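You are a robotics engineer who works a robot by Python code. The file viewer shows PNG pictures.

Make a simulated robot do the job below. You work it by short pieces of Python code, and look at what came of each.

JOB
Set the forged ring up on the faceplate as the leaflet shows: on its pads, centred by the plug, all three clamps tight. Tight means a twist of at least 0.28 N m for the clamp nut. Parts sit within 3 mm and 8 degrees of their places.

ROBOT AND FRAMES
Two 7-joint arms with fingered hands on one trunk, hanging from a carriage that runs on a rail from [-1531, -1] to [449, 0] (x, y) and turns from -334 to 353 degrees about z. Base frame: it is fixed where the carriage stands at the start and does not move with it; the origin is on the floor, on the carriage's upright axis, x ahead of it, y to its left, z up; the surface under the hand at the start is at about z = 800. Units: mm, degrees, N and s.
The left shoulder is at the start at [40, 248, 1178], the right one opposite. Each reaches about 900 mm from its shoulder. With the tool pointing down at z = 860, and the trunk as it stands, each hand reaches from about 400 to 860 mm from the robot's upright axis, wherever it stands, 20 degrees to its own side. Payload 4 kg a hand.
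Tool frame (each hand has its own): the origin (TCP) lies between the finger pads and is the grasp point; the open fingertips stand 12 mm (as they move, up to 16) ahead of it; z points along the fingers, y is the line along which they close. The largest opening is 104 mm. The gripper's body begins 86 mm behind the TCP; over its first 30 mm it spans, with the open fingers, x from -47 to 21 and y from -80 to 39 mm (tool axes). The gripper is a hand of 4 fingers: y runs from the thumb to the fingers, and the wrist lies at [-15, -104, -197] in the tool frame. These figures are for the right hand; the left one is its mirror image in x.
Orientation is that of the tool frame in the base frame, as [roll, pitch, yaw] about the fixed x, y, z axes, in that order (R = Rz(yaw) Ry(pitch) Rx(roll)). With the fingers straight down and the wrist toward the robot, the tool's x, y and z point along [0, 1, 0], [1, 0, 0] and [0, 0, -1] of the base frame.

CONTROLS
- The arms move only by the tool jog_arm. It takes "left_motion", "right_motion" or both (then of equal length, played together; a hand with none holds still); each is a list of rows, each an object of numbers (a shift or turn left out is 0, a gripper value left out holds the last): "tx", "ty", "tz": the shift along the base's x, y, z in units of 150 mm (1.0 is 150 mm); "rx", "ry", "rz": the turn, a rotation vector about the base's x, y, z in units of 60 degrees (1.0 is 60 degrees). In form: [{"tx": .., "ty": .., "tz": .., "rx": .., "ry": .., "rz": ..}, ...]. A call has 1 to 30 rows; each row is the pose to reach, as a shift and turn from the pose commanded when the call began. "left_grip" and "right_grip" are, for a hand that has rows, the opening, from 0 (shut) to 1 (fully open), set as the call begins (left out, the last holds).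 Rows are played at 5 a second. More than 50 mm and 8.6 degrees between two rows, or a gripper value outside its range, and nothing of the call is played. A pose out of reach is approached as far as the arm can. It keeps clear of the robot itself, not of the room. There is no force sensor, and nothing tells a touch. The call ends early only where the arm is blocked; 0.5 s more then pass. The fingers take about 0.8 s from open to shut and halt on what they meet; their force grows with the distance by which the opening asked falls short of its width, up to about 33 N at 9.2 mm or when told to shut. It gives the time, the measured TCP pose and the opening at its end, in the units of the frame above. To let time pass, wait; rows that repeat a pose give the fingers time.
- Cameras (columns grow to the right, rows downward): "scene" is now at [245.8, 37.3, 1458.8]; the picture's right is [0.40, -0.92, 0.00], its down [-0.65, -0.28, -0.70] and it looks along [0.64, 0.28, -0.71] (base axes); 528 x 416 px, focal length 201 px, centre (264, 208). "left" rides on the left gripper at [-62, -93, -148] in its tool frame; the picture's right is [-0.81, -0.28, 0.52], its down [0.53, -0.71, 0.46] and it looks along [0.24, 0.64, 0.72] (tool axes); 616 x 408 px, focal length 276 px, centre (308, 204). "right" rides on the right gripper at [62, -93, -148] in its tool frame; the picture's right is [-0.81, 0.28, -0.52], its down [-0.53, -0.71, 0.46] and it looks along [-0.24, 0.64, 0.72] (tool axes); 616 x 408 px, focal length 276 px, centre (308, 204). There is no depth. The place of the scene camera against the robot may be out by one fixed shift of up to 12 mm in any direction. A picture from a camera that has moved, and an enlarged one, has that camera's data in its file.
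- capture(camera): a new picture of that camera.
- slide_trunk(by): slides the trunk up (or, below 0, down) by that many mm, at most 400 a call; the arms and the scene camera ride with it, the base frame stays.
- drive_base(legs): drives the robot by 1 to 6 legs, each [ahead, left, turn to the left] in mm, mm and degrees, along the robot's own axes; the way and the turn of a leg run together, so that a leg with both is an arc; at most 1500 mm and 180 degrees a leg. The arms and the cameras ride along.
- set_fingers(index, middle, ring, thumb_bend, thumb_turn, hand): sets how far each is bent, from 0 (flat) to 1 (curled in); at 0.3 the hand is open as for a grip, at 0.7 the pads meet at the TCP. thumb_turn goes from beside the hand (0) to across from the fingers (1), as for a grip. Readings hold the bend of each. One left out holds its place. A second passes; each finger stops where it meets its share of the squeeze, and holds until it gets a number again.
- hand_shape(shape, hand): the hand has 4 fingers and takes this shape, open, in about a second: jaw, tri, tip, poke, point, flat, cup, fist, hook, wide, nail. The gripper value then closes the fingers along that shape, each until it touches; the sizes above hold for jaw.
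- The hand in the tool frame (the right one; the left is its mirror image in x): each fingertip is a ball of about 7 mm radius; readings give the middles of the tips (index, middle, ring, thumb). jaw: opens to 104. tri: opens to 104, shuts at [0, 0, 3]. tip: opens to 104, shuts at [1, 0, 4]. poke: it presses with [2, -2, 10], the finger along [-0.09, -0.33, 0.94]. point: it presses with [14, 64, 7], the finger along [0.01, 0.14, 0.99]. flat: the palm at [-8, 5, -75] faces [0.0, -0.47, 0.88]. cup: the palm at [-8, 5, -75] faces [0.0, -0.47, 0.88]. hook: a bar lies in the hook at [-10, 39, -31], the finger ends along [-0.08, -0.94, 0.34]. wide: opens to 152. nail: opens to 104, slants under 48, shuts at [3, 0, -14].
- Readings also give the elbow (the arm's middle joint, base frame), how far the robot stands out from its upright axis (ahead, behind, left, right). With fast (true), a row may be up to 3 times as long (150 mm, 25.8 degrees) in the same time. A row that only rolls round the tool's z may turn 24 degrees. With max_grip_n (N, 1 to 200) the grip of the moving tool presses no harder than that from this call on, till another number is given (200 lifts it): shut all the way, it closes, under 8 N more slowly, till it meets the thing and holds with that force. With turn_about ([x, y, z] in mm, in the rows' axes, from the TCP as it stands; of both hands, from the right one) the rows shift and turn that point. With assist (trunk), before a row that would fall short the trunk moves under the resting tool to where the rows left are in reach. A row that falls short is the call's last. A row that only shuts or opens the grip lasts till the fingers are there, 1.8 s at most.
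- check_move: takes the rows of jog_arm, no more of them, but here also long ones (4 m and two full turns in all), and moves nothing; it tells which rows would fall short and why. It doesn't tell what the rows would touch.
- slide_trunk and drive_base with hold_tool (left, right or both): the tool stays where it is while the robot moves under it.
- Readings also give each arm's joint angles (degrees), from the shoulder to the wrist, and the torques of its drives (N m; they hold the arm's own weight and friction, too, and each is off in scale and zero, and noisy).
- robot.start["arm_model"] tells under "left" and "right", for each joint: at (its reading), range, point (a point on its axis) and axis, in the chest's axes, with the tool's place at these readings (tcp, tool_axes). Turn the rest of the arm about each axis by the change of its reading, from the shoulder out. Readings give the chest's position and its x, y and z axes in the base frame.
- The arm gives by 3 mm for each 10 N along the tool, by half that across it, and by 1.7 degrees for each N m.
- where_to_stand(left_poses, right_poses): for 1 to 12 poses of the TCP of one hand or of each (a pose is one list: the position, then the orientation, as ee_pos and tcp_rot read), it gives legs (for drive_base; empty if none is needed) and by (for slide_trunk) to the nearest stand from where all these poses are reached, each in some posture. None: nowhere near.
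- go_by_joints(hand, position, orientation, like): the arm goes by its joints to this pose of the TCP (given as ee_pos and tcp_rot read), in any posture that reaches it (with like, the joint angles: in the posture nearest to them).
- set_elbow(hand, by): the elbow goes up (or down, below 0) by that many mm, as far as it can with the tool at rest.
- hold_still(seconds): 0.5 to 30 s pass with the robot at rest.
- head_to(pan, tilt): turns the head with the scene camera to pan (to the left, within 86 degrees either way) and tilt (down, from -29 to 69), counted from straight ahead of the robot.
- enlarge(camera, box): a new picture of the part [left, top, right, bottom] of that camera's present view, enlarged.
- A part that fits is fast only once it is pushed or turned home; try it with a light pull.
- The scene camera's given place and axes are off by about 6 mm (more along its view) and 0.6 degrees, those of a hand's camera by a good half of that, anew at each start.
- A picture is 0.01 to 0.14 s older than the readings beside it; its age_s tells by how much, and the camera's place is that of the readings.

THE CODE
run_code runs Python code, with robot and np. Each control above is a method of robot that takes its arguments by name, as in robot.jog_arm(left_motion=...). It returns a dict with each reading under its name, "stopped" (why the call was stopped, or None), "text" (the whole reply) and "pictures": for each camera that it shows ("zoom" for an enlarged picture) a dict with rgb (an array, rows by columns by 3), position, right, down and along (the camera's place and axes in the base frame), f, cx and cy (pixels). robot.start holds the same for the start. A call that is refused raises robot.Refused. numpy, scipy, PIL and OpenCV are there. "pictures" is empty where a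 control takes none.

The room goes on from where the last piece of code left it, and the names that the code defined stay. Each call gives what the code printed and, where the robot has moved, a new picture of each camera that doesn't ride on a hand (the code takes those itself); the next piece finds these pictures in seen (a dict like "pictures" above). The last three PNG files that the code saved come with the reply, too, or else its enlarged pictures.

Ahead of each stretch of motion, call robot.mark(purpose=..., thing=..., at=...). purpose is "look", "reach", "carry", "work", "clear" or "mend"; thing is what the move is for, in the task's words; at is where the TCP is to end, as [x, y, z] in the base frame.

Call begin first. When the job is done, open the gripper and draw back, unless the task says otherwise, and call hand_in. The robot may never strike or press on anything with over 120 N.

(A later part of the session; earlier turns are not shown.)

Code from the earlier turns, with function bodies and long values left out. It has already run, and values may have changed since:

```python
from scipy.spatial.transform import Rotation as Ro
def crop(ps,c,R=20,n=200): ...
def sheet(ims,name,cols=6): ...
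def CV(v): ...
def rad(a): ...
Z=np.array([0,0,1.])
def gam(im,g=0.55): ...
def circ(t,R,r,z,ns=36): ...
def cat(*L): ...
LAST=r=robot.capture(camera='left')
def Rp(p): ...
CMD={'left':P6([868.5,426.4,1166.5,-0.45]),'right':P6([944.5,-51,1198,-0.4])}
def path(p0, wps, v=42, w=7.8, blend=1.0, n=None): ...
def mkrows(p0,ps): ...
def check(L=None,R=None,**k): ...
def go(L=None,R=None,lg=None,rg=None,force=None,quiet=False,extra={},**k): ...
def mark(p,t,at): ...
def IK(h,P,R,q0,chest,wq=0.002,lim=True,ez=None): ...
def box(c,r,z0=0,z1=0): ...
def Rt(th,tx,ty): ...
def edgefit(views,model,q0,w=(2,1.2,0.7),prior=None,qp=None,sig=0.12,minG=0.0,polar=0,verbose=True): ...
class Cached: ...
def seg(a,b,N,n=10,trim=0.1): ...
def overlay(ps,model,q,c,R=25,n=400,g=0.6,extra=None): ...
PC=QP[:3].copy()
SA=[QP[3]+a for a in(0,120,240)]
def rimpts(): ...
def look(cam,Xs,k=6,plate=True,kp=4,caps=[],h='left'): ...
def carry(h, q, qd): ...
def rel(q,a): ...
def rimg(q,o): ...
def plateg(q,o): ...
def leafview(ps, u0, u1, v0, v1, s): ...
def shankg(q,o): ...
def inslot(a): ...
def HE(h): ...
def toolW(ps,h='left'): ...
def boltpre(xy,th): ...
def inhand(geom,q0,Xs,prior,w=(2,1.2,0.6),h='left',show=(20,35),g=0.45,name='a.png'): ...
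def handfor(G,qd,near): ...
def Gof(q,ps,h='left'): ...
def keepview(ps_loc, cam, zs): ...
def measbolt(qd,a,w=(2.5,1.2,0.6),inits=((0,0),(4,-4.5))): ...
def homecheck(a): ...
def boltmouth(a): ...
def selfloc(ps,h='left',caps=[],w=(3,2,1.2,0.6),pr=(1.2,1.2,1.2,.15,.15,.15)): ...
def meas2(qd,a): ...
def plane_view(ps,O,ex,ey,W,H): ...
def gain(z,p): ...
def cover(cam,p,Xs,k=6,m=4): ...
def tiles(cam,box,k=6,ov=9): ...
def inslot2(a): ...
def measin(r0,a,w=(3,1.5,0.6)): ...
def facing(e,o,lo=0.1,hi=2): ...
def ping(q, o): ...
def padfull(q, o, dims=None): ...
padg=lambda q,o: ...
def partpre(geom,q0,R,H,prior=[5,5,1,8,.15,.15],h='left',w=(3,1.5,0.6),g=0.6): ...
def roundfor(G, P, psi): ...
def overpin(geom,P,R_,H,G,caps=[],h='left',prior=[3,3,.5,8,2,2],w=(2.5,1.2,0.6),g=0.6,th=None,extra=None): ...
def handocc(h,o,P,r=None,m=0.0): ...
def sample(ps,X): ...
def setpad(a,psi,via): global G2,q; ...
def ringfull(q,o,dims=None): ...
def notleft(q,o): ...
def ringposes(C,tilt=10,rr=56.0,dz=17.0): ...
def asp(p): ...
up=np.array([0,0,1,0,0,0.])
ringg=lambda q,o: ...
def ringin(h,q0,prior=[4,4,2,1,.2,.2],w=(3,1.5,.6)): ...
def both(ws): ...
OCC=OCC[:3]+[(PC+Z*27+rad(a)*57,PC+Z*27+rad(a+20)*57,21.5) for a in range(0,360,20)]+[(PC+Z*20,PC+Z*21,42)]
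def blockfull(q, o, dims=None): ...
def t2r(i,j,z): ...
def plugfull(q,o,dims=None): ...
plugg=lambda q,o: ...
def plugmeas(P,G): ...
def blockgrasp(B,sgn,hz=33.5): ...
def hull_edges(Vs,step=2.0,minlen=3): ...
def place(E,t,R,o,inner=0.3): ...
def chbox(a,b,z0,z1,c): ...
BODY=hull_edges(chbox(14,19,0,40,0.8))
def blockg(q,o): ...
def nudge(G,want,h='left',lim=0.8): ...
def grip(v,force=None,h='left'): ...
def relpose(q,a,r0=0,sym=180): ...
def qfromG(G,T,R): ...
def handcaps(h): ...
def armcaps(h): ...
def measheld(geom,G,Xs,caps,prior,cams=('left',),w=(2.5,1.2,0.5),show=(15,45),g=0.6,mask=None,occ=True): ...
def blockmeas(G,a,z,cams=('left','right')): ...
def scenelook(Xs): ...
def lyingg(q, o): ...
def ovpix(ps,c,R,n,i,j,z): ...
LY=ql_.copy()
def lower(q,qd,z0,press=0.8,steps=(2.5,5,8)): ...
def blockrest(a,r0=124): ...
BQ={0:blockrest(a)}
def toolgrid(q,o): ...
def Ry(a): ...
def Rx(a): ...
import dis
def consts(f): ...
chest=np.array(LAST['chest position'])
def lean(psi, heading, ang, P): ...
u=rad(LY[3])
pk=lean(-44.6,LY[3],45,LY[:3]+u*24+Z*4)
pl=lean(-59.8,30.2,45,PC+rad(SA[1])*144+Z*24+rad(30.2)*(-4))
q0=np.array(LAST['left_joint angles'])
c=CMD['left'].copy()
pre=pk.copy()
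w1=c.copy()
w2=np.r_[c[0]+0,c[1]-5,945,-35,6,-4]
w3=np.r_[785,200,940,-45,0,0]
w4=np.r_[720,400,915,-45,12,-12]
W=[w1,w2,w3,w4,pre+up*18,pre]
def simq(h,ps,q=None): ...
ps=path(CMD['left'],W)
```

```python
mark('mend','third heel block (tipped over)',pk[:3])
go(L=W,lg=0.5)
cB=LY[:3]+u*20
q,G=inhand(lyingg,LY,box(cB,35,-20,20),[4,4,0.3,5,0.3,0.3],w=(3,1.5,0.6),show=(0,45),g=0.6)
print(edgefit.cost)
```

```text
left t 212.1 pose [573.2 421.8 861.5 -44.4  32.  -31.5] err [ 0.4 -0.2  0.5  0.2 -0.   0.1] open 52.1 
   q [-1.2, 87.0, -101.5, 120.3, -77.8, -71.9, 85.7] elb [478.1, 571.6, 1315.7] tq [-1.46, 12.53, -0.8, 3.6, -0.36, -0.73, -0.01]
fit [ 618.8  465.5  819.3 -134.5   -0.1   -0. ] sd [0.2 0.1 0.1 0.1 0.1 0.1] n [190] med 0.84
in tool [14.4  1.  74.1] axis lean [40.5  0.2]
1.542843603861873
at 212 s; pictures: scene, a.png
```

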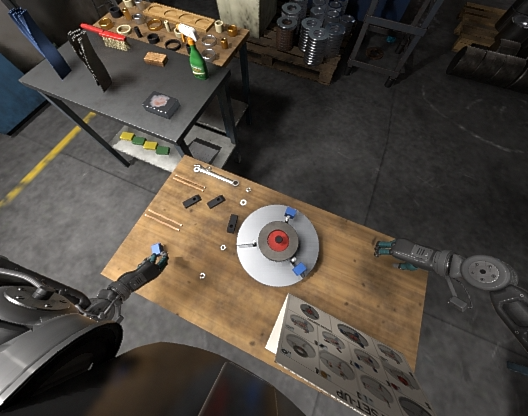

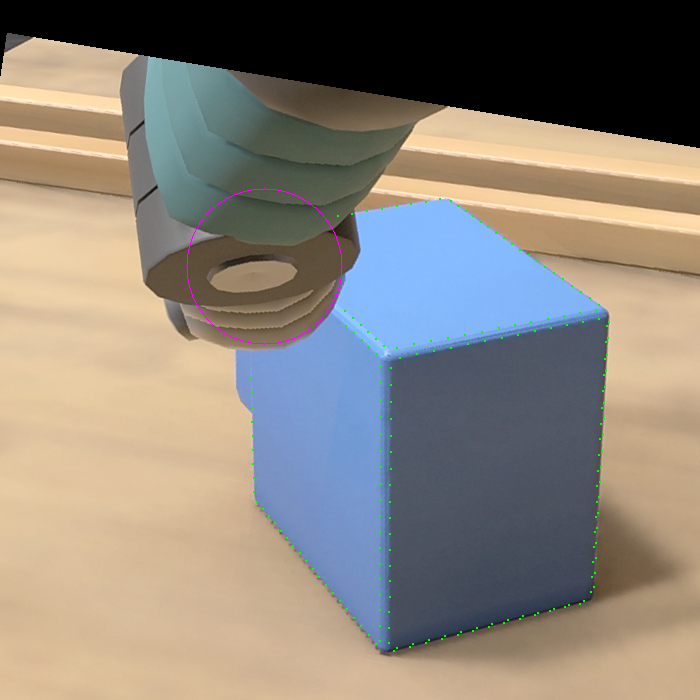

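```python
np.set_printoptions(precision=2)
LY2=q.copy(); u=rad(LY2[3])
pk=lean(LY2[3]+90,LY2[3],45,LY2[:3]+u*24+Z*3.5-np.array([0.4,-0.2,0.5]))
mid=pk.copy(); mid[:3]-=Rp(pk)[:,2]*12
go(L=[mid,(pk,8)])
grip(0,25)
go(L=[(pk+up*15,7)])
LY3=LY2+up*15
q,G=inhand(lyingg,LY3,box(LY3[:3]+u*20,35,-35,20),[3,3,5,4,4,4],w=(3,1.5,0.6),show=(0,45),g=0.6)
print(edgefit.cost, LY2)
```

```text
left t 213.4 pose [601.4  447.6  823.8  -44.48  31.92 -31.57] err [-0.14 -0.99  1.51  0.   -0.18 -0.04] open 52.1 
   q [1.0, 83.6, -98.7, 111.6, -76.7, -66.7, 90.4] elb [485.3, 567.6, 1292.2] tq [-0.08, 13.55, -0.62, 2.75, -0.32, -0.61, 0.02]
left t 215.3 pose [601.3  447.7  823.7  -44.48  31.92 -31.57] err [-0.24 -0.89  1.41  0.   -0.18 -0.04] open 19.6 
   q [1.0, 83.6, -98.7, 111.5, -76.8, -66.6, 90.5] elb [485.3, 567.6, 1292.2] tq [-0.5, 12.59, -0.4, 2.49, -0.53, -0.98, 0.02]
[[-8.6, 16.3, 3.6], [8.6, 16.1, 4.8], [25.5, -7.0, -60.4], [0.2, -20.6, 1.5]]
left t 216.8 pose [601.6  447.5  837.7  -44.48  31.92 -31.57] err [ 0.06 -1.09  0.41  0.   -0.18 -0.04] open 18.8 
   q [0.8, 86.1, -98.6, 114.4, -76.9, -66.6, 89.9] elb [484.1, 570.5, 1307.6] tq [-0.38, 14.23, -0.31, 2.82, -0.73, -1.41, 0.06]
fit [ 616.96  463.94  833.35 -135.31   -0.18    1.4 ] sd [0.34 0.1  0.26 0.2  0.18 0.29] n [165] med 0.79
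in tool [13.53 -3.   18.7 ] axis lean [41.18  1.25]
1.5779173307783683 [ 618.76  465.51  819.29 -134.49   -0.07   -0.01]
at 217 s; pictures: scene, a.png
```

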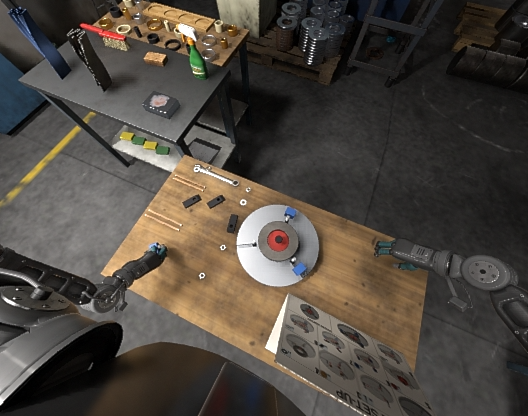

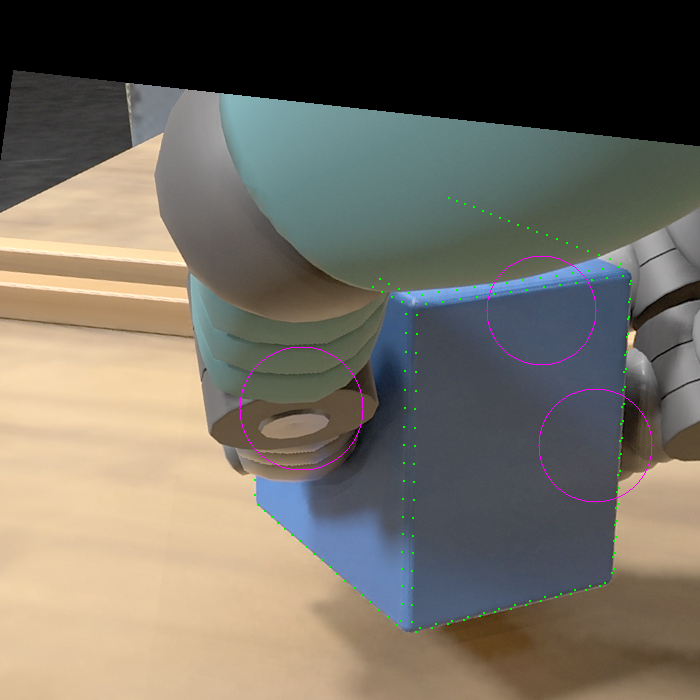

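```python
print(G)
Rl=Ro.from_rotvec(np.radians([q[4],q[5],0])).as_matrix()
uu=rad(q[3]); xb=-rad(q[3]+90)
Rb=Rl@np.c_[xb,np.cross(uu,xb),uu]
Rtool=Rt(*q[3:6])@G[1].T
G3=(G[0].copy(),Rtool.T@Rb)
print(G3)
qd=np.r_[PC+rad(SA[1])*144,SA[1],0,0]
pl=handfor(G3,qd,-60)
print(pl)
c=CMD['left'].copy()
w1=c+up*45
w2=np.r_[720,400,915,-48,10,-8]
w3=np.r_[760,270,915,-55,-12,20]
W=[w1,w2,w3,pl+up*40+np.r_[rad(SA[1])*10,0,0,0],pl+up*20]
check(L=W)
ps=path(CMD['left'],W)
print(np.c_[ps,simq('left',ps)].round(0))
```

```text
(array([13.53, -3.  , 18.7 ]), array([[-0.69, -0.02,  0.72],
       [-0.01,  1.  ,  0.02],
       [-0.72,  0.01, -0.7 ]]))
(array([13.53, -3.  , 18.7 ]), array([[ 0.02, -0.72, -0.69],
       [-1.  , -0.02, -0.01],
       [-0.01,  0.7 , -0.72]]))
[751.9  159.98 858.04 -58.32 -22.58  37.8 ]
{'left': 16} every row is in reach
left fingertips at the last pose, as now bent (base frame): [[752.0, 141.0, 882.0], [763.0, 147.0, 869.0], [804.0, 197.0, 908.0], [740.0, 176.0, 877.0]]
[[ 602.  449.  848.  -44.   32.  -32.    1.   88.  -98.  116.  -77.  -66.   89.    0.  478.  571. 1318.]
 [ 607.  446.  870.  -45.   31.  -31.    2.   92.  -98.  121.  -77.  -64.   89.    0.  478.  574. 1345.]
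 [ 625.  439.  888.  -45.   28.  -27.    3.   98.  -95.  127.  -74.  -55.   91.    0.  478.  574. 1376.]
 [ 651.  428.  896.  -46.   23.  -22.    6.  102.  -89.  129.  -68.  -42.   93.    0.  478.  572. 1398.]
 [ 678.  417.  903.  -47.   18.  -16.    9.  104.  -83.  130.  -61.  -29.   94.    0.  478.  571. 1411.]
 [ 703.  406.  910.  -48.   13.  -11.    9.  104.  -75.  129.  -51.  -16.   92.    0.  481.  570. 1414.]
 [ 721.  388.  914.  -49.    8.   -6.   -2.  104.  -59.  127.  -34.   -7.   84.    0.  499.  570. 1413.]
 [ 731.  363.  915.  -50.    4.   -0.  -25.  106.  -33.  125.  -28.   -2.   86.    0.  536.  565. 1417.]
 [ 739.  337.  915.  -51.   -1.    6.  -42.  109.  -16.  123.  -24.    4.   91.    0.  568.  558. 1414.]
 [ 747.  311.  915.  -53.   -5.   11.  -54.  111.   -2.  119.  -21.   10.   95.    0.  594.  551. 1406.]
 [ 755.  284.  915.  -54.   -9.   17.  -64.  114.   10.  115.  -16.   17.   96.    0.  620.  542. 1394.]
 [ 757.  254.  912.  -55.  -14.   23.  -66.  139.   -0.  113.   46.   27.   52.    7.  718.  461. 1433.]
 [ 753.  219.  906.  -57.  -17.   29.  -66.  147.   -0.  114.   53.   30.   52.   27.  742.  426. 1444.]
 [ 750.  186.  898.  -58.  -21.   35.  -66.  147.    3.  116.   52.   27.   58.   50.  744.  424. 1445.]
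 [ 750.  165.  886.  -58.  -22.   37.  -66.  147.    5.  118.   53.   25.   59.   70.  744.  423. 1445.]
 [ 752.  160.  878.  -58.  -23.   38.  -66.  147.    6.  118.   54.   24.   58.   78.  744.  422. 1445.]]
at 217 s; pictures: scene
```

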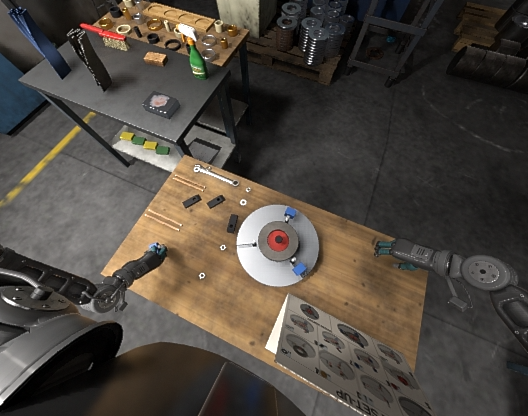

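```python
w1=c+up*30
w2=np.r_[700,370,880,-45,22,-22]
w3=np.r_[762,262,890,-52,0,2]
W=[w1,w2,w3,pl+up*32+np.r_[rad(SA[1])*14,0,0,0],pl+up*20]
ps=path(CMD['left'],W)
print(np.c_[ps,simq('left',ps)].round(0))
r=robot.check_move(left_motion=mkrows(CMD['left'],ps))
print({k:v for k,v in r.items() if k!='pictures'})
```

```text
[[ 602.  448.  847.  -44.   32.  -31.    1.   88.  -98.  116.  -77.  -66.   89.    0.  478.  571. 1318.]
 [ 615.  438.  863.  -45.   31.  -30.    2.   91.  -97.  121.  -75.  -62.   88.    0.  479.  573. 1336.]
 [ 643.  415.  873.  -45.   28.  -28.    5.   93.  -94.  126.  -69.  -55.   85.    0.  481.  574. 1347.]
 [ 675.  389.  877.  -45.   24.  -24.    9.   93.  -90.  129.  -60.  -47.   81.    0.  484.  574. 1347.]
 [ 701.  364.  880.  -46.   20.  -20.   12.   92.  -86.  131.  -48.  -39.   75.    0.  488.  574. 1344.]
 [ 718.  339.  883.  -47.   16.  -15.   15.   91.  -82.  131.  -32.  -30.   65.    0.  492.  573. 1340.]
 [ 733.  313.  885.  -49.   10.   -9.   19.   89.  -79.  130.   -9.  -23.   49.    0.  499.  572. 1330.]
 [ 747.  288.  888.  -50.    5.   -4.   26.   86.  -80.  128.   22.  -20.   25.    0.  510.  570. 1316.]
 [ 757.  265.  889.  -52.    0.    2.   33.   82.  -83.  124.   52.  -20.    2.    0.  525.  566. 1302.]
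 [ 759.  246.  890.  -53.   -4.    8.   36.   79.  -82.  120.   75.  -24.  -15.    0.  538.  561. 1290.]
 [ 756.  230.  890.  -54.   -8.   15.   36.   76.  -81.  117.   91.  -28.  -27.    0.  549.  556. 1277.]
 [ 753.  214.  890.  -55.  -12.   21.   35.   72.  -79.  112.  104.  -34.  -34.    0.  559.  548. 1261.]
 [ 750.  197.  890.  -57.  -16.   28.   34.   68.  -77.  107.  113.  -39.  -38.    0.  570.  539. 1244.]
 [ 748.  181.  888.  -58.  -20.   34.   33.   64.  -76.  102.  120.  -45.  -41.    0.  580.  527. 1225.]
 [ 749.  166.  883.  -58.  -22.   37.   33.   60.  -75.   98.  123.  -48.  -42.    0.  590.  516. 1210.]
 [ 752.  160.  878.  -58.  -23.   38.   33.   59.  -76.   96.  123.  -48.  -43.    0.  594.  510. 1203.]]
{'stopped': None, 'text': 'every row is in reach\nleft fingertips at the last pose, as now bent (base frame): [[752.0, 141.0, 882.0], [763.0, 147.0, 869.0], [804.0, 197.0, 908.0], [740.0, 176.0, 877.0]]', 'every row is in reach': '', 'left fingertips at the last pose, as now bent (base frame)': [[752.0, 141.0, 882.0], [763.0, 147.0, 869.0], [804.0, 197.0, 908.0], [740.0, 176.0, 877.0]]}
at 217 s; pictures: scene
```

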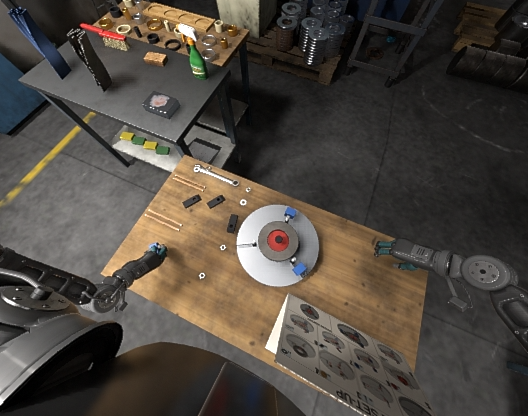

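```python
mark('carry','third heel block',pl[:3])
go(L=W)
P=PC+rad(SA[1])*144+Z*20
q,G3b=measheld(blockg,G3,box(P,28,-6,42),[(P+Z*12,P+Z*27,27)],(3,3,2,3,3,3),cams=('left','right'),w=(2.5,1.2,0.5,0.35))
relpose(q,SA[1])
```

```text
left t 220.6 pose [751.   159.7  878.   -58.48 -22.53  37.8 ] err [-0.9  -0.28 -0.04 -0.16  0.06  0.  ] open 18.8 
   q [36.3, 59.7, -80.3, 97.0, 125.6, -46.0, -44.2] elb [605.8, 513.8, 1213.4] tq [11.26, 6.84, 6.41, 4.75, 1.06, -0.39, 0.16]
plate left [818.57  35.3  835.45   0.26   0.13   0.01] cost 0.14 sd [0.08 0.14 0.14 0.06 0.05 0.04] n 114
plate right [818.69  37.18 835.5    0.18   0.14  -0.11] cost 0.24 sd [0.05 0.14 0.12 0.04 0.03 0.04] n 348
fit [747.58 159.61 852.33 119.17  -0.65  -0.97] sd [0.1  0.17 0.09 0.21 0.23 0.17] n [138, 27] med 0.56
cost 0.7
in tool [15.56 -2.63 20.86] axis lean [-40.18  -1.56] tool-CMD [ 0.01 -1.06  0.08  0.13 -0.18 -0.07]
r 142.70 side 0.58 z 17.10 dth -1.0 lean_r 1.1 lean_t 0.5
at 221 s; pictures: scene, a.png
```

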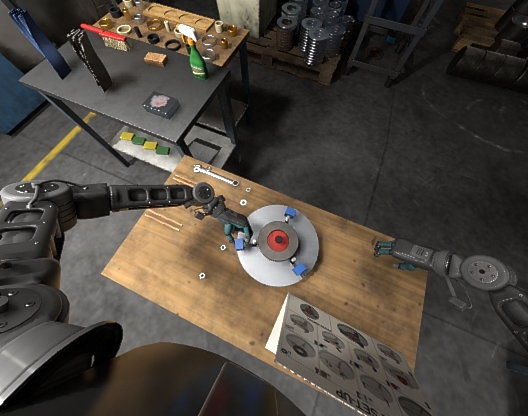

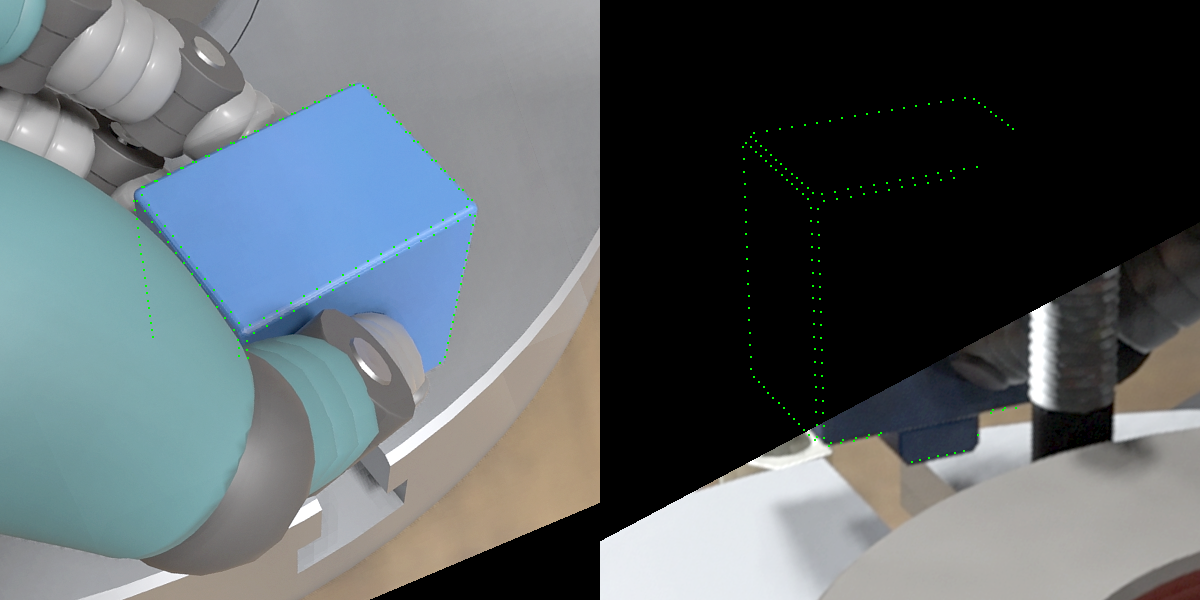

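```python
qd=np.r_[PC+rad(SA[1])*143,SA[1],0,0]
lower(q,qd,0,0.8)
P=PC+rad(SA[1])*143
q,G3c=measheld(blockg,G3b,box(P,28,-6,42),[(P+Z*12,P+Z*27,27)],(3,3,2,3,3,3),cams=('left','right'),w=(2.5,1.2,0.5,0.35))
relpose(q,SA[1])
```

```text
left t 222.9 pose [752.3  160.6  859.   -57.12 -22.89  38.32] err [-0.38  0.28 -1.06 -0.26 -0.08  0.07] open 18.5 
   q [35.0, 57.8, -80.0, 93.5, 126.0, -46.3, -45.2] elb [605.2, 505.5, 1203.4] tq [11.3, 7.11, 6.9, 4.52, 0.95, -0.35, 0.2]
[[-10.4, 14.9, 3.8], [7.6, 16.1, 3.9], [24.9, -4.1, -66.5], [-1.5, -21.3, 3.6]]
plate left [819.24  36.05 835.26   0.19   0.09  -0.02] cost 0.12 sd [0.09 0.14 0.09 0.11 0.05 0.04] n 91
plate right [818.61  37.17 835.39   0.19   0.13  -0.1 ] cost 0.24 sd [0.05 0.14 0.12 0.04 0.04 0.04] n 334
fit [746.8  161.53 835.81 121.27   0.62   1.12] sd [0.09 0.17 0.11 0.17 0.23 0.16] n [139, 38] med 0.63
cost 0.73
in tool [13.99 -3.6  20.4 ] axis lean [-39.84  -0.24] tool-CMD [ 0.06  0.05 -0.   -0.1  -0.28  0.01]
r 144.76 side 0.29 z 0.59 dth 1.1 lean_r -1.1 lean_t -0.7
at 223 s; pictures: scene, a.png
```

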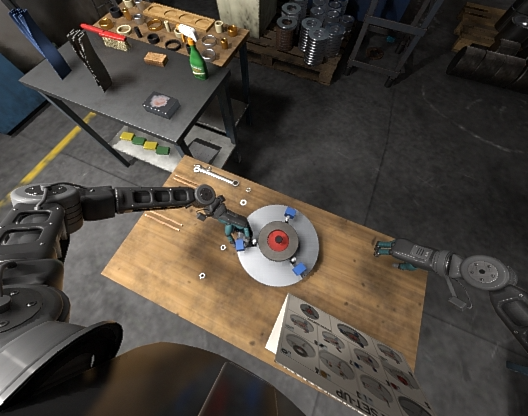

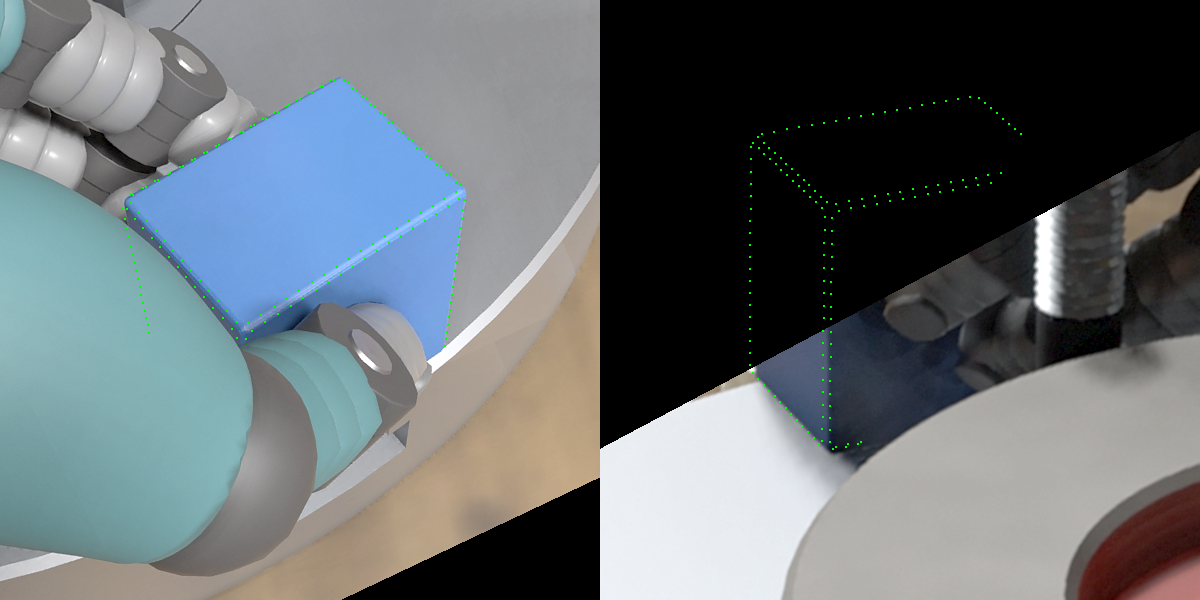

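```python
c=CMD['left'].copy()
B=np.r_[PC+rad(SA[1])*144.8,SA[1]+0.5,0,0]
tg=np.r_[B[:3]+Z*32,30.5,0,0]
w1=c.copy(); w1[:3]-=Rp(c)[:,2]*48; w1[:3]+=rad(SA[1])*2
w2=np.r_[tg[:3]+Z*38+rad(30)*15+rad(120)*4,-15,-8,14]
w3=tg+up*28
W=[w1,w2,w3]
ps=path(CMD['left'],W)
print(np.c_[ps,simq('left',ps)].round(0))
check(L=W+[tg,tg+np.r_[-rad(SA[1])*21,0,0,0]])
```

```text
[[ 759.  165.  868.  -57.  -23.   38.   36.   58.  -80.   94.  126.  -47.  -44.    0.  604.  507. 1205.]
 [ 772.  173.  884.  -56.  -22.   38.   38.   60.  -80.   95.  125.  -48.  -41.    0.  604.  513. 1216.]
 [ 777.  178.  895.  -51.  -21.   35.   41.   62.  -81.  100.  119.  -44.  -33.    0.  601.  522. 1231.]
 [ 774.  177.  897.  -45.  -19.   31.   43.   65.  -84.  107.  108.  -38.  -19.    0.  595.  531. 1245.]
 [ 771.  176.  899.  -39.  -16.   28.   44.   68.  -86.  113.   90.  -33.    0.    0.  589.  537. 1254.]
 [ 767.  175.  901.  -32.  -14.   24.   42.   69.  -85.  119.   70.  -34.   22.    0.  581.  540. 1256.]
 [ 764.  174.  902.  -26.  -12.   20.   38.   70.  -82.  124.   51.  -38.   41.    0.  573.  542. 1253.]
 [ 761.  173.  904.  -20.  -10.   17.   35.   69.  -80.  128.   36.  -44.   57.    0.  568.  541. 1246.]
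 [ 758.  172.  904.  -13.   -8.   14.   32.   68.  -79.  131.   25.  -52.   68.    0.  566.  537. 1235.]
 [ 756.  170.  903.   -6.   -6.   11.   29.   65.  -78.  133.   17.  -60.   77.    0.  567.  530. 1221.]
 [ 754.  169.  902.    1.   -5.    9.   27.   62.  -78.  134.   11.  -69.   85.    0.  569.  520. 1205.]
 [ 752.  167.  900.    9.   -4.    7.   25.   58.  -78.  134.    5.  -77.   92.    0.  571.  509. 1187.]
 [ 751.  165.  898.   16.   -3.    4.   23.   54.  -78.  133.    1.  -86.   97.    0.  572.  495. 1168.]
 [ 749.  163.  897.   23.   -1.    2.   22.   51.  -78.  132.   -3.  -93.  103.    0.  573.  480. 1151.]
 [ 747.  162.  896.   29.   -0.    1.   21.   48.  -78.  131.   -6.  -98.  106.    0.  572.  468. 1138.]
 [ 747.  162.  895.   30.   -0.    0.   20.   47.  -78.  130.   -7. -100.  108.    0.  572.  463. 1134.]]
{'left': 17} every row is in reach
left fingertips at the last pose, as now bent (base frame): [[776.0, 142.0, 863.0], [767.0, 158.0, 863.0], [742.0, 163.0, 933.0], [740.0, 132.0, 864.0]]
at 223 s; pictures: scene
```

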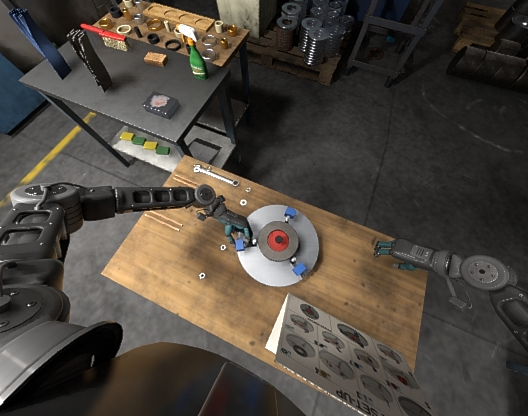

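```python
mark('reach','third heel block',tg[:3])
grip(0.36,200)
go(L=ps[:3])
go(L=ps[3:],lg=0.56)
B=blockrest(SA[1],144.8)
```

```text
left t 224.1 pose [752.3  160.4  859.1  -57.02 -22.96  38.28] err [-0.38  0.08 -0.96 -0.16 -0.15  0.03] open 37.7 
   q [35.0, 57.8, -80.0, 93.5, 125.9, -46.2, -45.0] elb [605.2, 505.5, 1203.4] tq [10.2, 7.11, 6.12, 3.38, 0.62, -0.29, 0.0]
[[-8.8, 25.7, 4.0], [8.4, 26.0, 4.1], [25.4, -7.0, -56.0], [-0.1, -27.0, 2.7]]
left t 225.3 pose [778.   178.4  893.8  -51.28 -21.38  35.11] err [ 0.58  0.13 -1.59  0.17 -0.49  0.  ] open 37.7 
   q [39.7, 63.1, -80.2, 100.0, 120.1, -43.8, -33.6] elb [600.4, 523.9, 1231.7] tq [9.81, 6.29, 6.83, 3.0, 0.7, -0.1, 0.0]
left t 228.3 pose [747.3  161.2  895.8   30.8   -0.14   0.03] err [ 0.27 -0.52  0.57  0.3  -0.14  0.03] open 56.8 
   q [27.1, 47.8, -85.3, 130.6, -3.1, -100.6, 113.0] elb [596.6, 466.8, 1148.0] tq [7.06, 3.17, 4.66, 5.48, -0.7, -0.16, 0.06]
plate left [820.13  36.17 836.22   0.3   -0.02  -0.04] cost 0.55 sd [0.07 0.11 0.16 0.05 0.06 0.06] n 91
plate right [818.6   37.14 835.45   0.19   0.13  -0.1 ] cost 0.23 sd [0.05 0.13 0.12 0.04 0.03 0.04] n 358
fit [747.06 161.76 835.25 121.95   0.19  -0.01] sd [0.06 0.1  0.14 0.09 0.13 0.12] n [192, 73] med 0.62
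r 144.82 side -0.05 z 0.02 dth 1.8 lean_r -0.2 lean_t 0.1
cost 1.0182491828012727
at 228 s; pictures: scene, a.png
```

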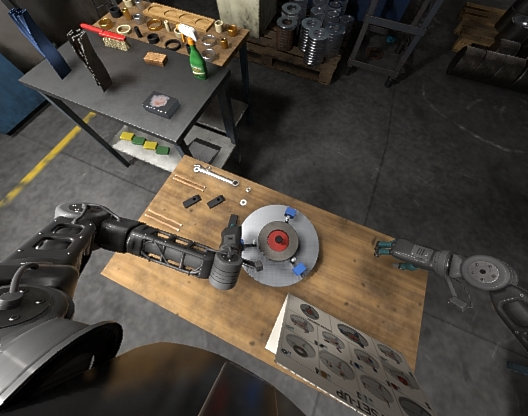

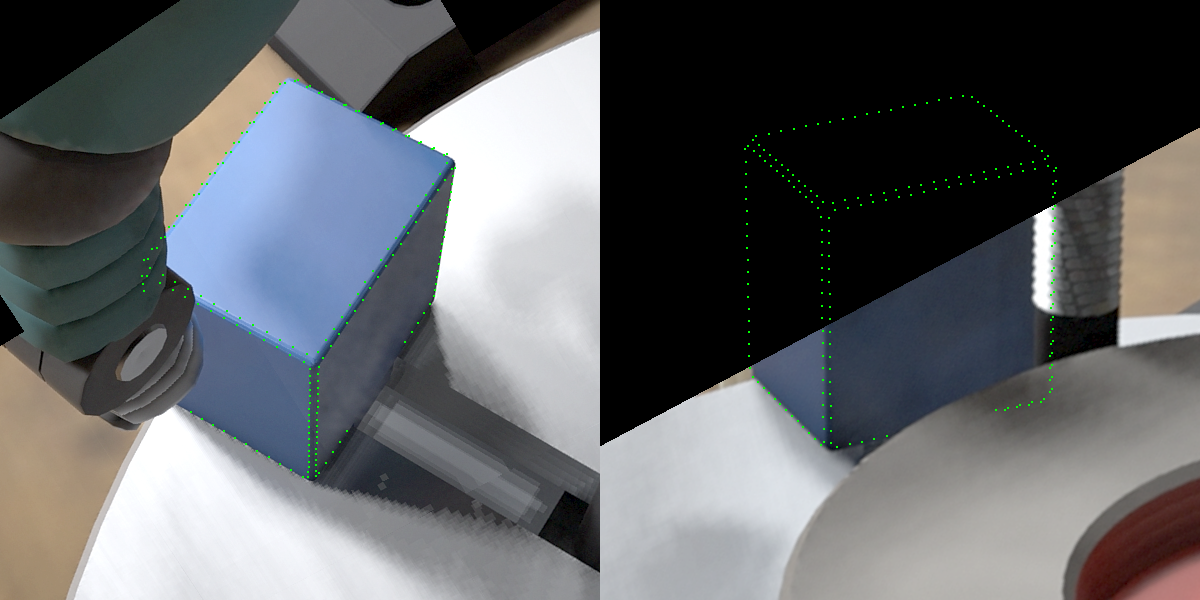

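```python
tg=np.r_[B[:3]+Z*31+rad(30.2)*1.5,31.2,0,0]
go(L=[tg+up*10,(tg,6)])
grip(0,20)
T_,R_=tg[:3],Rp(tg)
G4=(R_.T@(B[:3]-T_),R_.T@Rt(*B[3:6]))
P=B[:3]
q,G4=measheld(blockg,G4,box(P,28,-6,42),[(P+Z*12,P+Z*27,27)],(3,3,2,3,3,3),cams=('left','right'),w=(2.5,1.2,0.5,0.35))
relpose(q,SA[1])
```

```text
left t 229.5 pose [749.2  163.4  867.    31.1   -0.09  -0.05] err [ 0.84  0.88  0.75 -0.1  -0.09 -0.05] open 56.8 
   q [26.4, 46.8, -86.9, 125.9, -4.5, -97.1, 115.0] elb [596.7, 463.6, 1142.4] tq [6.42, 3.58, 4.24, 5.82, -0.68, -0.22, 0.06]
left t 231.0 pose [749.1  163.6  866.9   31.1   -0.09  -0.05] err [ 0.74  1.08  0.65 -0.1  -0.09 -0.05] open 31.7 
   q [26.4, 46.8, -86.9, 125.9, -4.5, -97.1, 115.0] elb [596.7, 463.6, 1142.4] tq [6.65, 2.82, 3.98, 6.23, -0.64, -0.2, 0.1]
[[-8.8, 21.0, 3.9], [8.8, 20.9, 3.5], [24.3, -6.4, -56.5], [0.7, -27.1, 2.6]]
plate left [819.3   37.22 836.53   0.25  -0.07  -0.  ] cost 0.45 sd [0.09 0.12 0.2  0.06 0.08 0.05] n 79
plate right [818.59  37.18 835.48   0.2    0.13  -0.09] cost 0.21 sd [0.05 0.14 0.12 0.04 0.03 0.04] n 336
fit [747.12 161.86 835.22 121.9    0.51  -0.09] sd [0.09 0.12 0.18 0.11 0.14 0.14] n [155, 41] med 0.45
cost 0.49
in tool [-0.13 -3.48 30.91] axis lean [-0.65 -0.23] tool-CMD [ 1.55  1.36 -0.11  0.07 -0.16 -0.24]
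r 144.88 side -0.15 z -0.01 dth 1.7 lean_r -0.4 lean_t 0.3
at 231 s; pictures: scene, a.png
```

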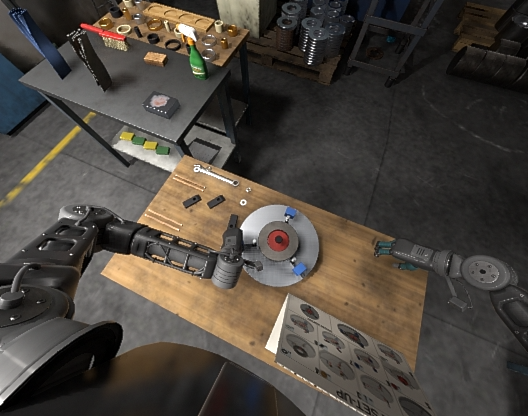

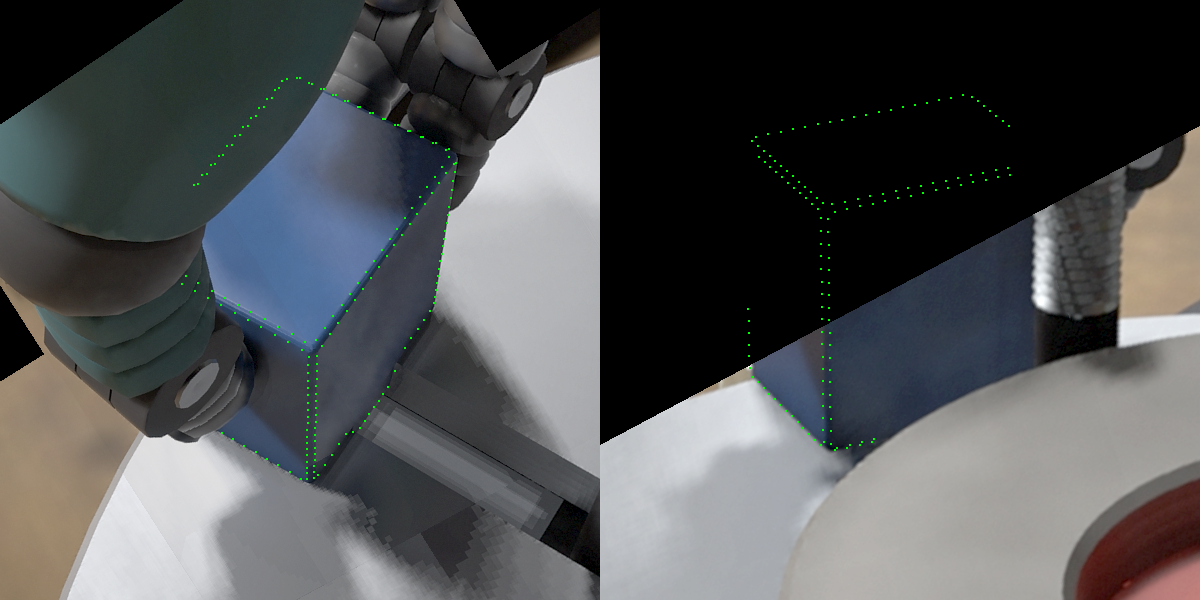

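```python
c=CMD['left'].copy(); d=np.r_[-rad(SA[1])*21.2,0,-1.2,0,0] if len(rad(0))==2 else np.r_[-rad(SA[1])*21.2,-1.2,0,0]
mark('carry','third heel block',(c+d)[:3])
rows=np.array([c+d*f+up*h for f,h in [(0.05,1.2),(0.25,1.5),(0.5,1.5),(0.75,1.5),(0.93,1.0),(1,0.2),(1,-0.5)]])
go(L=rows)
q,G4=blockmeas(G4,SA[1],0)
```

```text
left t 232.5 pose [758.9  144.9  867.5   30.    -0.09  -0.05] err [-0.12  0.71  1.75 -0.   -0.09 -0.05] open 29.3 
   q [27.2, 43.2, -86.3, 123.6, -4.0, -97.9, 113.2] elb [601.3, 449.6, 1133.5] tq [8.44, 1.68, 4.39, 6.23, -0.57, 0.08, 0.05]
plate left [820.05  37.03 836.23   0.3    0.1    0.  ] cost 0.36 sd [0.07 0.15 0.15 0.08 0.06 0.05] n 63
plate right [818.54  37.19 835.4    0.2    0.13  -0.09] cost 0.21 sd [0.05 0.14 0.12 0.04 0.04 0.04] n 334
fit [757.29 143.42 835.69 120.18   0.89  -0.47] sd [0.09 0.12 0.18 0.1  0.15 0.15] n [145, 40] med 0.47
cost 0.45
in tool [ 0.38 -3.46 30.34] axis lean [-0.83 -0.67] tool-CMD [ 1.28  0.73  0.3   0.2  -0.17 -0.31]
r 123.82 side 0.34 z 0.47 dth -0.0 lean_r -0.5 lean_t 0.9
at 233 s; pictures: scene, a.png
```

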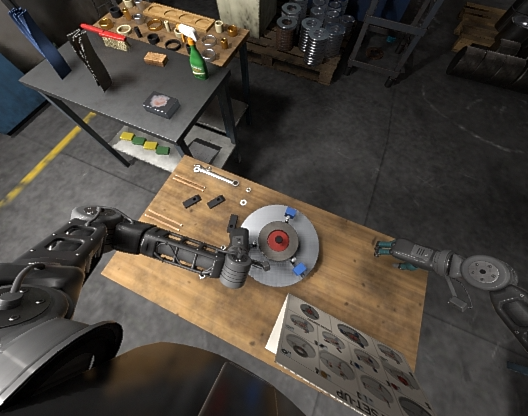

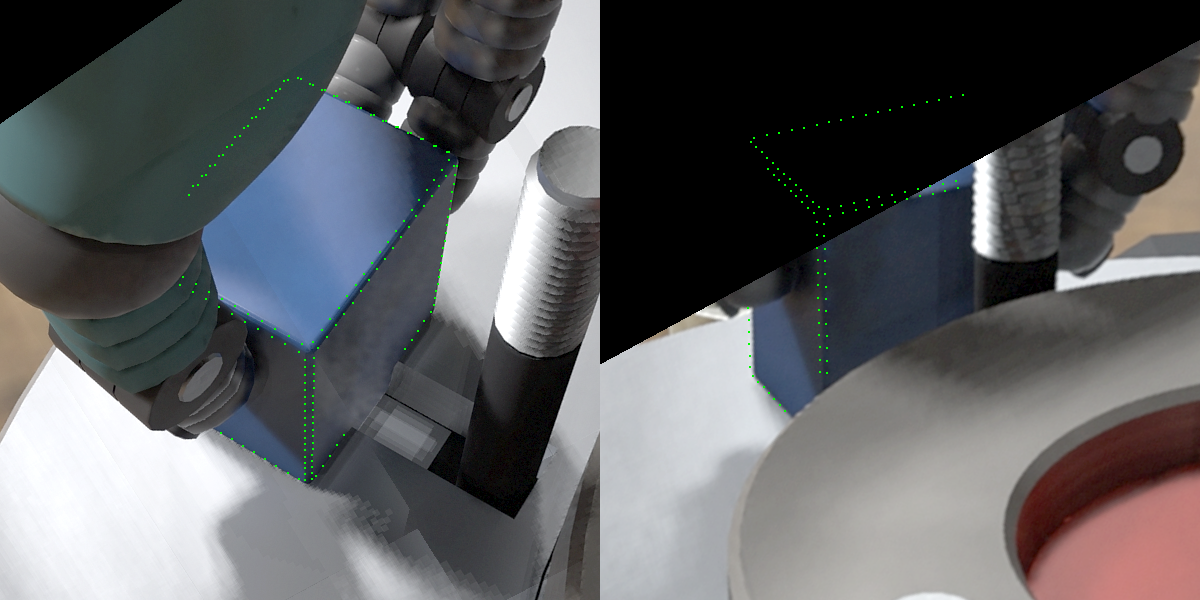

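```python
mark('clear','third heel block',(CMD['left']+up*60)[:3])
grip(0.5,200)
BQ[1]=blockrest(SA[1])
OCC.append((BQ[1][:3]+Z*14,BQ[1][:3]+Z*26,25))
ST0=[np.array([855,445,799.15]),np.array([890,365,799.15]),np.array([825,248,799.15])]
Xs=np.vstack([box(s,55,0,16) for s in ST0])
sv=scenelook(Xs)
ims=[]
for v in [sv,CV('s2'),CV('l1')]:
    for s in ST0:
        ims.append(gam(crop(v,s+Z*14,55,400),0.45))
sheet(ims,'b.png',3)
```

```text
left t 233.8 pose [759.2  144.2  866.5   30.    -0.09  -0.05] err [ 0.18  0.01  0.75 -0.   -0.09 -0.05] open 52.5 
   q [27.2, 43.2, -86.2, 123.6, -4.0, -97.9, 113.2] elb [606.2, 445.6, 1132.2] tq [8.04, 2.79, 3.84, 5.82, -0.62, -0.26, 0.08]
[[-7.6, 33.2, 4.6], [9.5, 33.8, 4.4], [25.1, -6.5, -55.8], [0.7, -34.0, 3.6]]
plate left [820.04  37.06 836.32   0.3    0.1   -0.01] cost 0.32 sd [0.07 0.13 0.15 0.08 0.06 0.05] n 62
plate right [818.64  37.12 835.46   0.19   0.13  -0.1 ] cost 0.2 sd [0.05 0.14 0.12 0.04 0.04 0.04] n 333
fit [757.63 143.3  834.82 119.96   0.08  -0.14] sd [0.07 0.1  0.11 0.1  0.13 0.11] n [154, 127] med 0.66
r 123.54 side 0.10 z -0.41 dth -0.2 lean_r 0.0 lean_t 0.2
cost 0.8741000170708064
plate scene [819.7   36.29 833.85   0.27  -0.02   0.08] cost 0.16 sd [0.25 0.15 0.57 0.1  0.14 0.14] n 130
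at 234 s; pictures: scene, a.png, b.png
```

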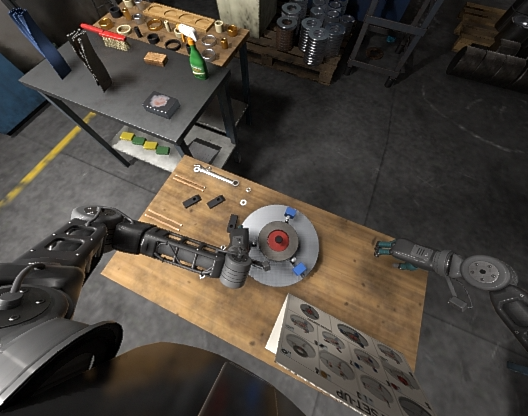

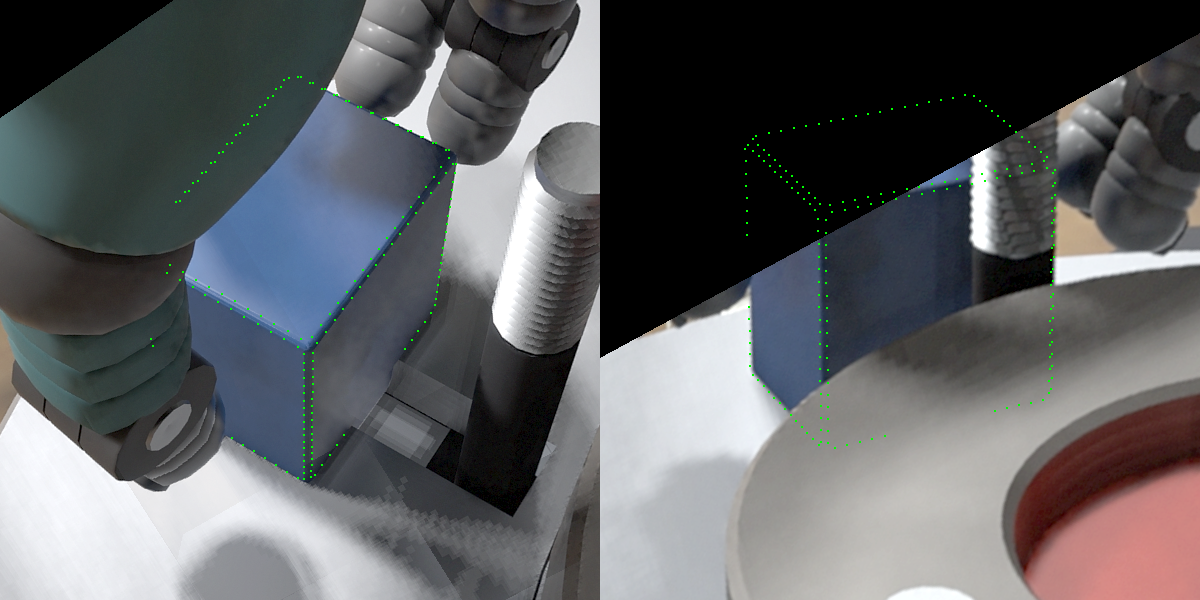

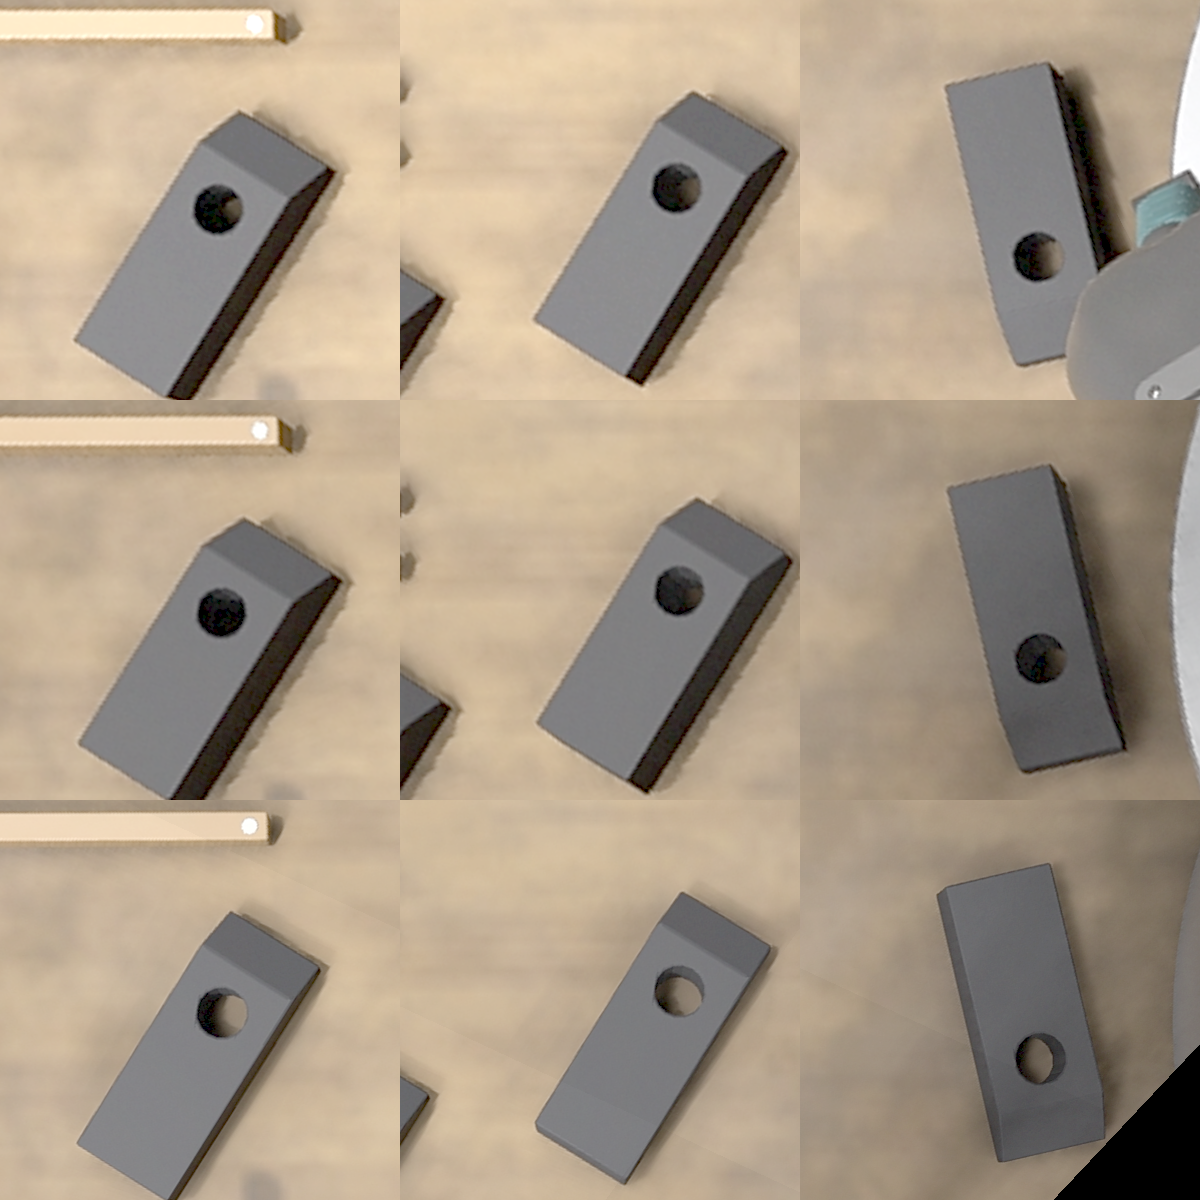

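```python
o=np.array([500,0,1400.])
r=blockg(BQ[0],o); print(len(r),[x.shape for x in r],[x.dtype for x in r])
print(len(BODY),[np.shape(x) for x in BODY])
r=padg(np.r_[PC,0,0,0],o); print(len(r),[x.shape for x in r])
r=circ(PC,np.eye(3),5,0); print(len(r),[x.shape for x in r])
r=place(BODY,PC,np.eye(3),o); print(len(r),[x.shape for x in r])
m=Cached(blockg); r=m(BQ[0],o); print(len(r),[x.shape for x in r])
print(Cached, type(Cached))
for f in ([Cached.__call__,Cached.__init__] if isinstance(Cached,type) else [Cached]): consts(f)
dis.dis(facing)
dis.dis(padg)
```

```text
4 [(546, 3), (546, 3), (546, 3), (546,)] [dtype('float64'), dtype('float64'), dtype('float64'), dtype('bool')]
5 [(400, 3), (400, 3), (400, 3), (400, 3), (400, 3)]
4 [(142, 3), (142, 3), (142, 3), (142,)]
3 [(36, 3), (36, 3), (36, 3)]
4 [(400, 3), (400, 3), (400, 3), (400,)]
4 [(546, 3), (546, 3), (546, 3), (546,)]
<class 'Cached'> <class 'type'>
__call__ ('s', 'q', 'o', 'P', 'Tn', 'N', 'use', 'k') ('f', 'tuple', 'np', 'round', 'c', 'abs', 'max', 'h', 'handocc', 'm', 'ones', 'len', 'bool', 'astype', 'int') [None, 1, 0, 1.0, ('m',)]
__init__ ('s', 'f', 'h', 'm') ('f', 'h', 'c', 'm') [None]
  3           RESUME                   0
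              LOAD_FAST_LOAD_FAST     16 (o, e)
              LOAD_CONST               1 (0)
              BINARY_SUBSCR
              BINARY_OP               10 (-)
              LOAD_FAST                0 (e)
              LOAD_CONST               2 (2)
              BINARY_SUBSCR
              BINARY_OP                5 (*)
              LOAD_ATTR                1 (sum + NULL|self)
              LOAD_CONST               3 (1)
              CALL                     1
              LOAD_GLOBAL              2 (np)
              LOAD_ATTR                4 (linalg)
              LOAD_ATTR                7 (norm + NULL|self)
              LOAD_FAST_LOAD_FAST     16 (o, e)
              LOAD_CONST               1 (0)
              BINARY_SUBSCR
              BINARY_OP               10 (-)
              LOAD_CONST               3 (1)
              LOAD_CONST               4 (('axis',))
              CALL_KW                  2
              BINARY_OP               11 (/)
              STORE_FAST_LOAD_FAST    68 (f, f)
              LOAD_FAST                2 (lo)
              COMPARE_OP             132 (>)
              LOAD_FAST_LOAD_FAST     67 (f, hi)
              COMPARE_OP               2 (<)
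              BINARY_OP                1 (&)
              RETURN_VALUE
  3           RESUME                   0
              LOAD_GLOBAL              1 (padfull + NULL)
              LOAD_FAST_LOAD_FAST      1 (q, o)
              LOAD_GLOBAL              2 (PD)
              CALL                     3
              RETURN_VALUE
at 234 s; pictures: none, as the robot has not moved
```

```python
def strapE(D):
    xn,xt,hw,T,zn,xb,rh=D
    E=[]; X=np.array([1.,0,0]); Y=np.array([0,1.,0])
    nb=np.array([-(T-zn),0,xb-xn]); nb/=np.linalg.norm(nb)
    def e(a,b,n1,n2,n):
        N=n1+n2; N=N/np.linalg.norm(N)
        s=seg(a,b,N,n,0.08); E.append((s[0],s[1],s[2],np.tile(n1,(n,1)),np.tile(n2,(n,1))))
    for s in (1,-1):
        y=s*hw
        e([xb,y,T],[xt,y,T],Z*1.,s*Y,26); e([xn,y,0],[xt,y,0],-Z*1.,s*Y,30); e([xn,y,zn],[xb,y,T],nb,s*Y,8)
        e([xt,y,0],[xt,y,T],X,s*Y,6); e([xn,y,0],[xn,y,zn],-X,s*Y,3)
    e([xt,-hw,T],[xt,hw,T],X,Z*1.,16); e([xt,-hw,0],[xt,hw,0],X,-Z*1.,16)
    e([xn,-hw,0],[xn,hw,0],-X,-Z*1.,16); e([xn,-hw,zn],[xn,hw,zn],-X,nb,16); e([xb,-hw,T],[xb,hw,T],Z*1.,nb,12)
    return cat(*E)
SD=np.array([-26,52,15,14,6,-12,7.])
def strapfull(q,o,D,E=None):
    R=Rt(*q[3:6]); t=np.array(q[:3])
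    A=place(strapE(D) if E is None else E,t,R,o)
    c=circ(t,R,D[6],D[3],36)
    return cat(A,(c[0],c[1],c[2],np.ones(36,bool)))
Q0=[np.array([851.7,439.2,799.15,150,0,0]),np.array([892.5,343.3,799.15,150,0,0]),np.array([809,236.7,799.15,12,0,0])]
vs=[CV('s2'),CV('l1'),CV('l2')]
res=[]
for q0 in Q0:
    m=lambda x,o: strapfull(np.r_[x[:4],0,0],o,x[4:])
    x=edgefit(vs[:2],m,np.r_[q0[:4],SD],w=(2.5,1.5,0.8,0.5),prior=[3,3,0.3,3,2,2,1,2,2,2,1])
    res.append(x); print(edgefit.cost)
ims=[overlay(v,m,x,x[:3]+rad(x[3])*13+Z*8,48,400,0.45) for v in vs[:2] for x in res]
sheet(ims,'a.png',3)
```

```text
fit [851.68 439.26 799.27 147.81 -26.09  51.93  14.82  13.43   5.67 -12.16   6.86] sd [0.13 0.11 0.24 0.17 0.2  0.18 0.07 0.32 0.82 1.22 0.1 ] n [175, 175] med 0.15
0.06361999898383258
fit [893.01 343.58 799.02 148.2  -26.    51.9   14.58  13.12   5.66 -11.91   6.86] sd [0.14 0.1  0.24 0.18 0.28 0.18 0.07 0.33 0.86 1.32 0.1 ] n [175, 157] med 0.21
0.09803958400858273
fit [808.97 236.99 799.13  13.08 -25.77  52.08  14.62  13.71   6.32 -11.96   7.  ] sd [0.13 0.07 0.25 0.15 0.19 0.19 0.06 0.35 1.06 1.5  0.09] n [178, 175] med 0.21
0.0852444749232207
at 234 s; pictures: a.png
```

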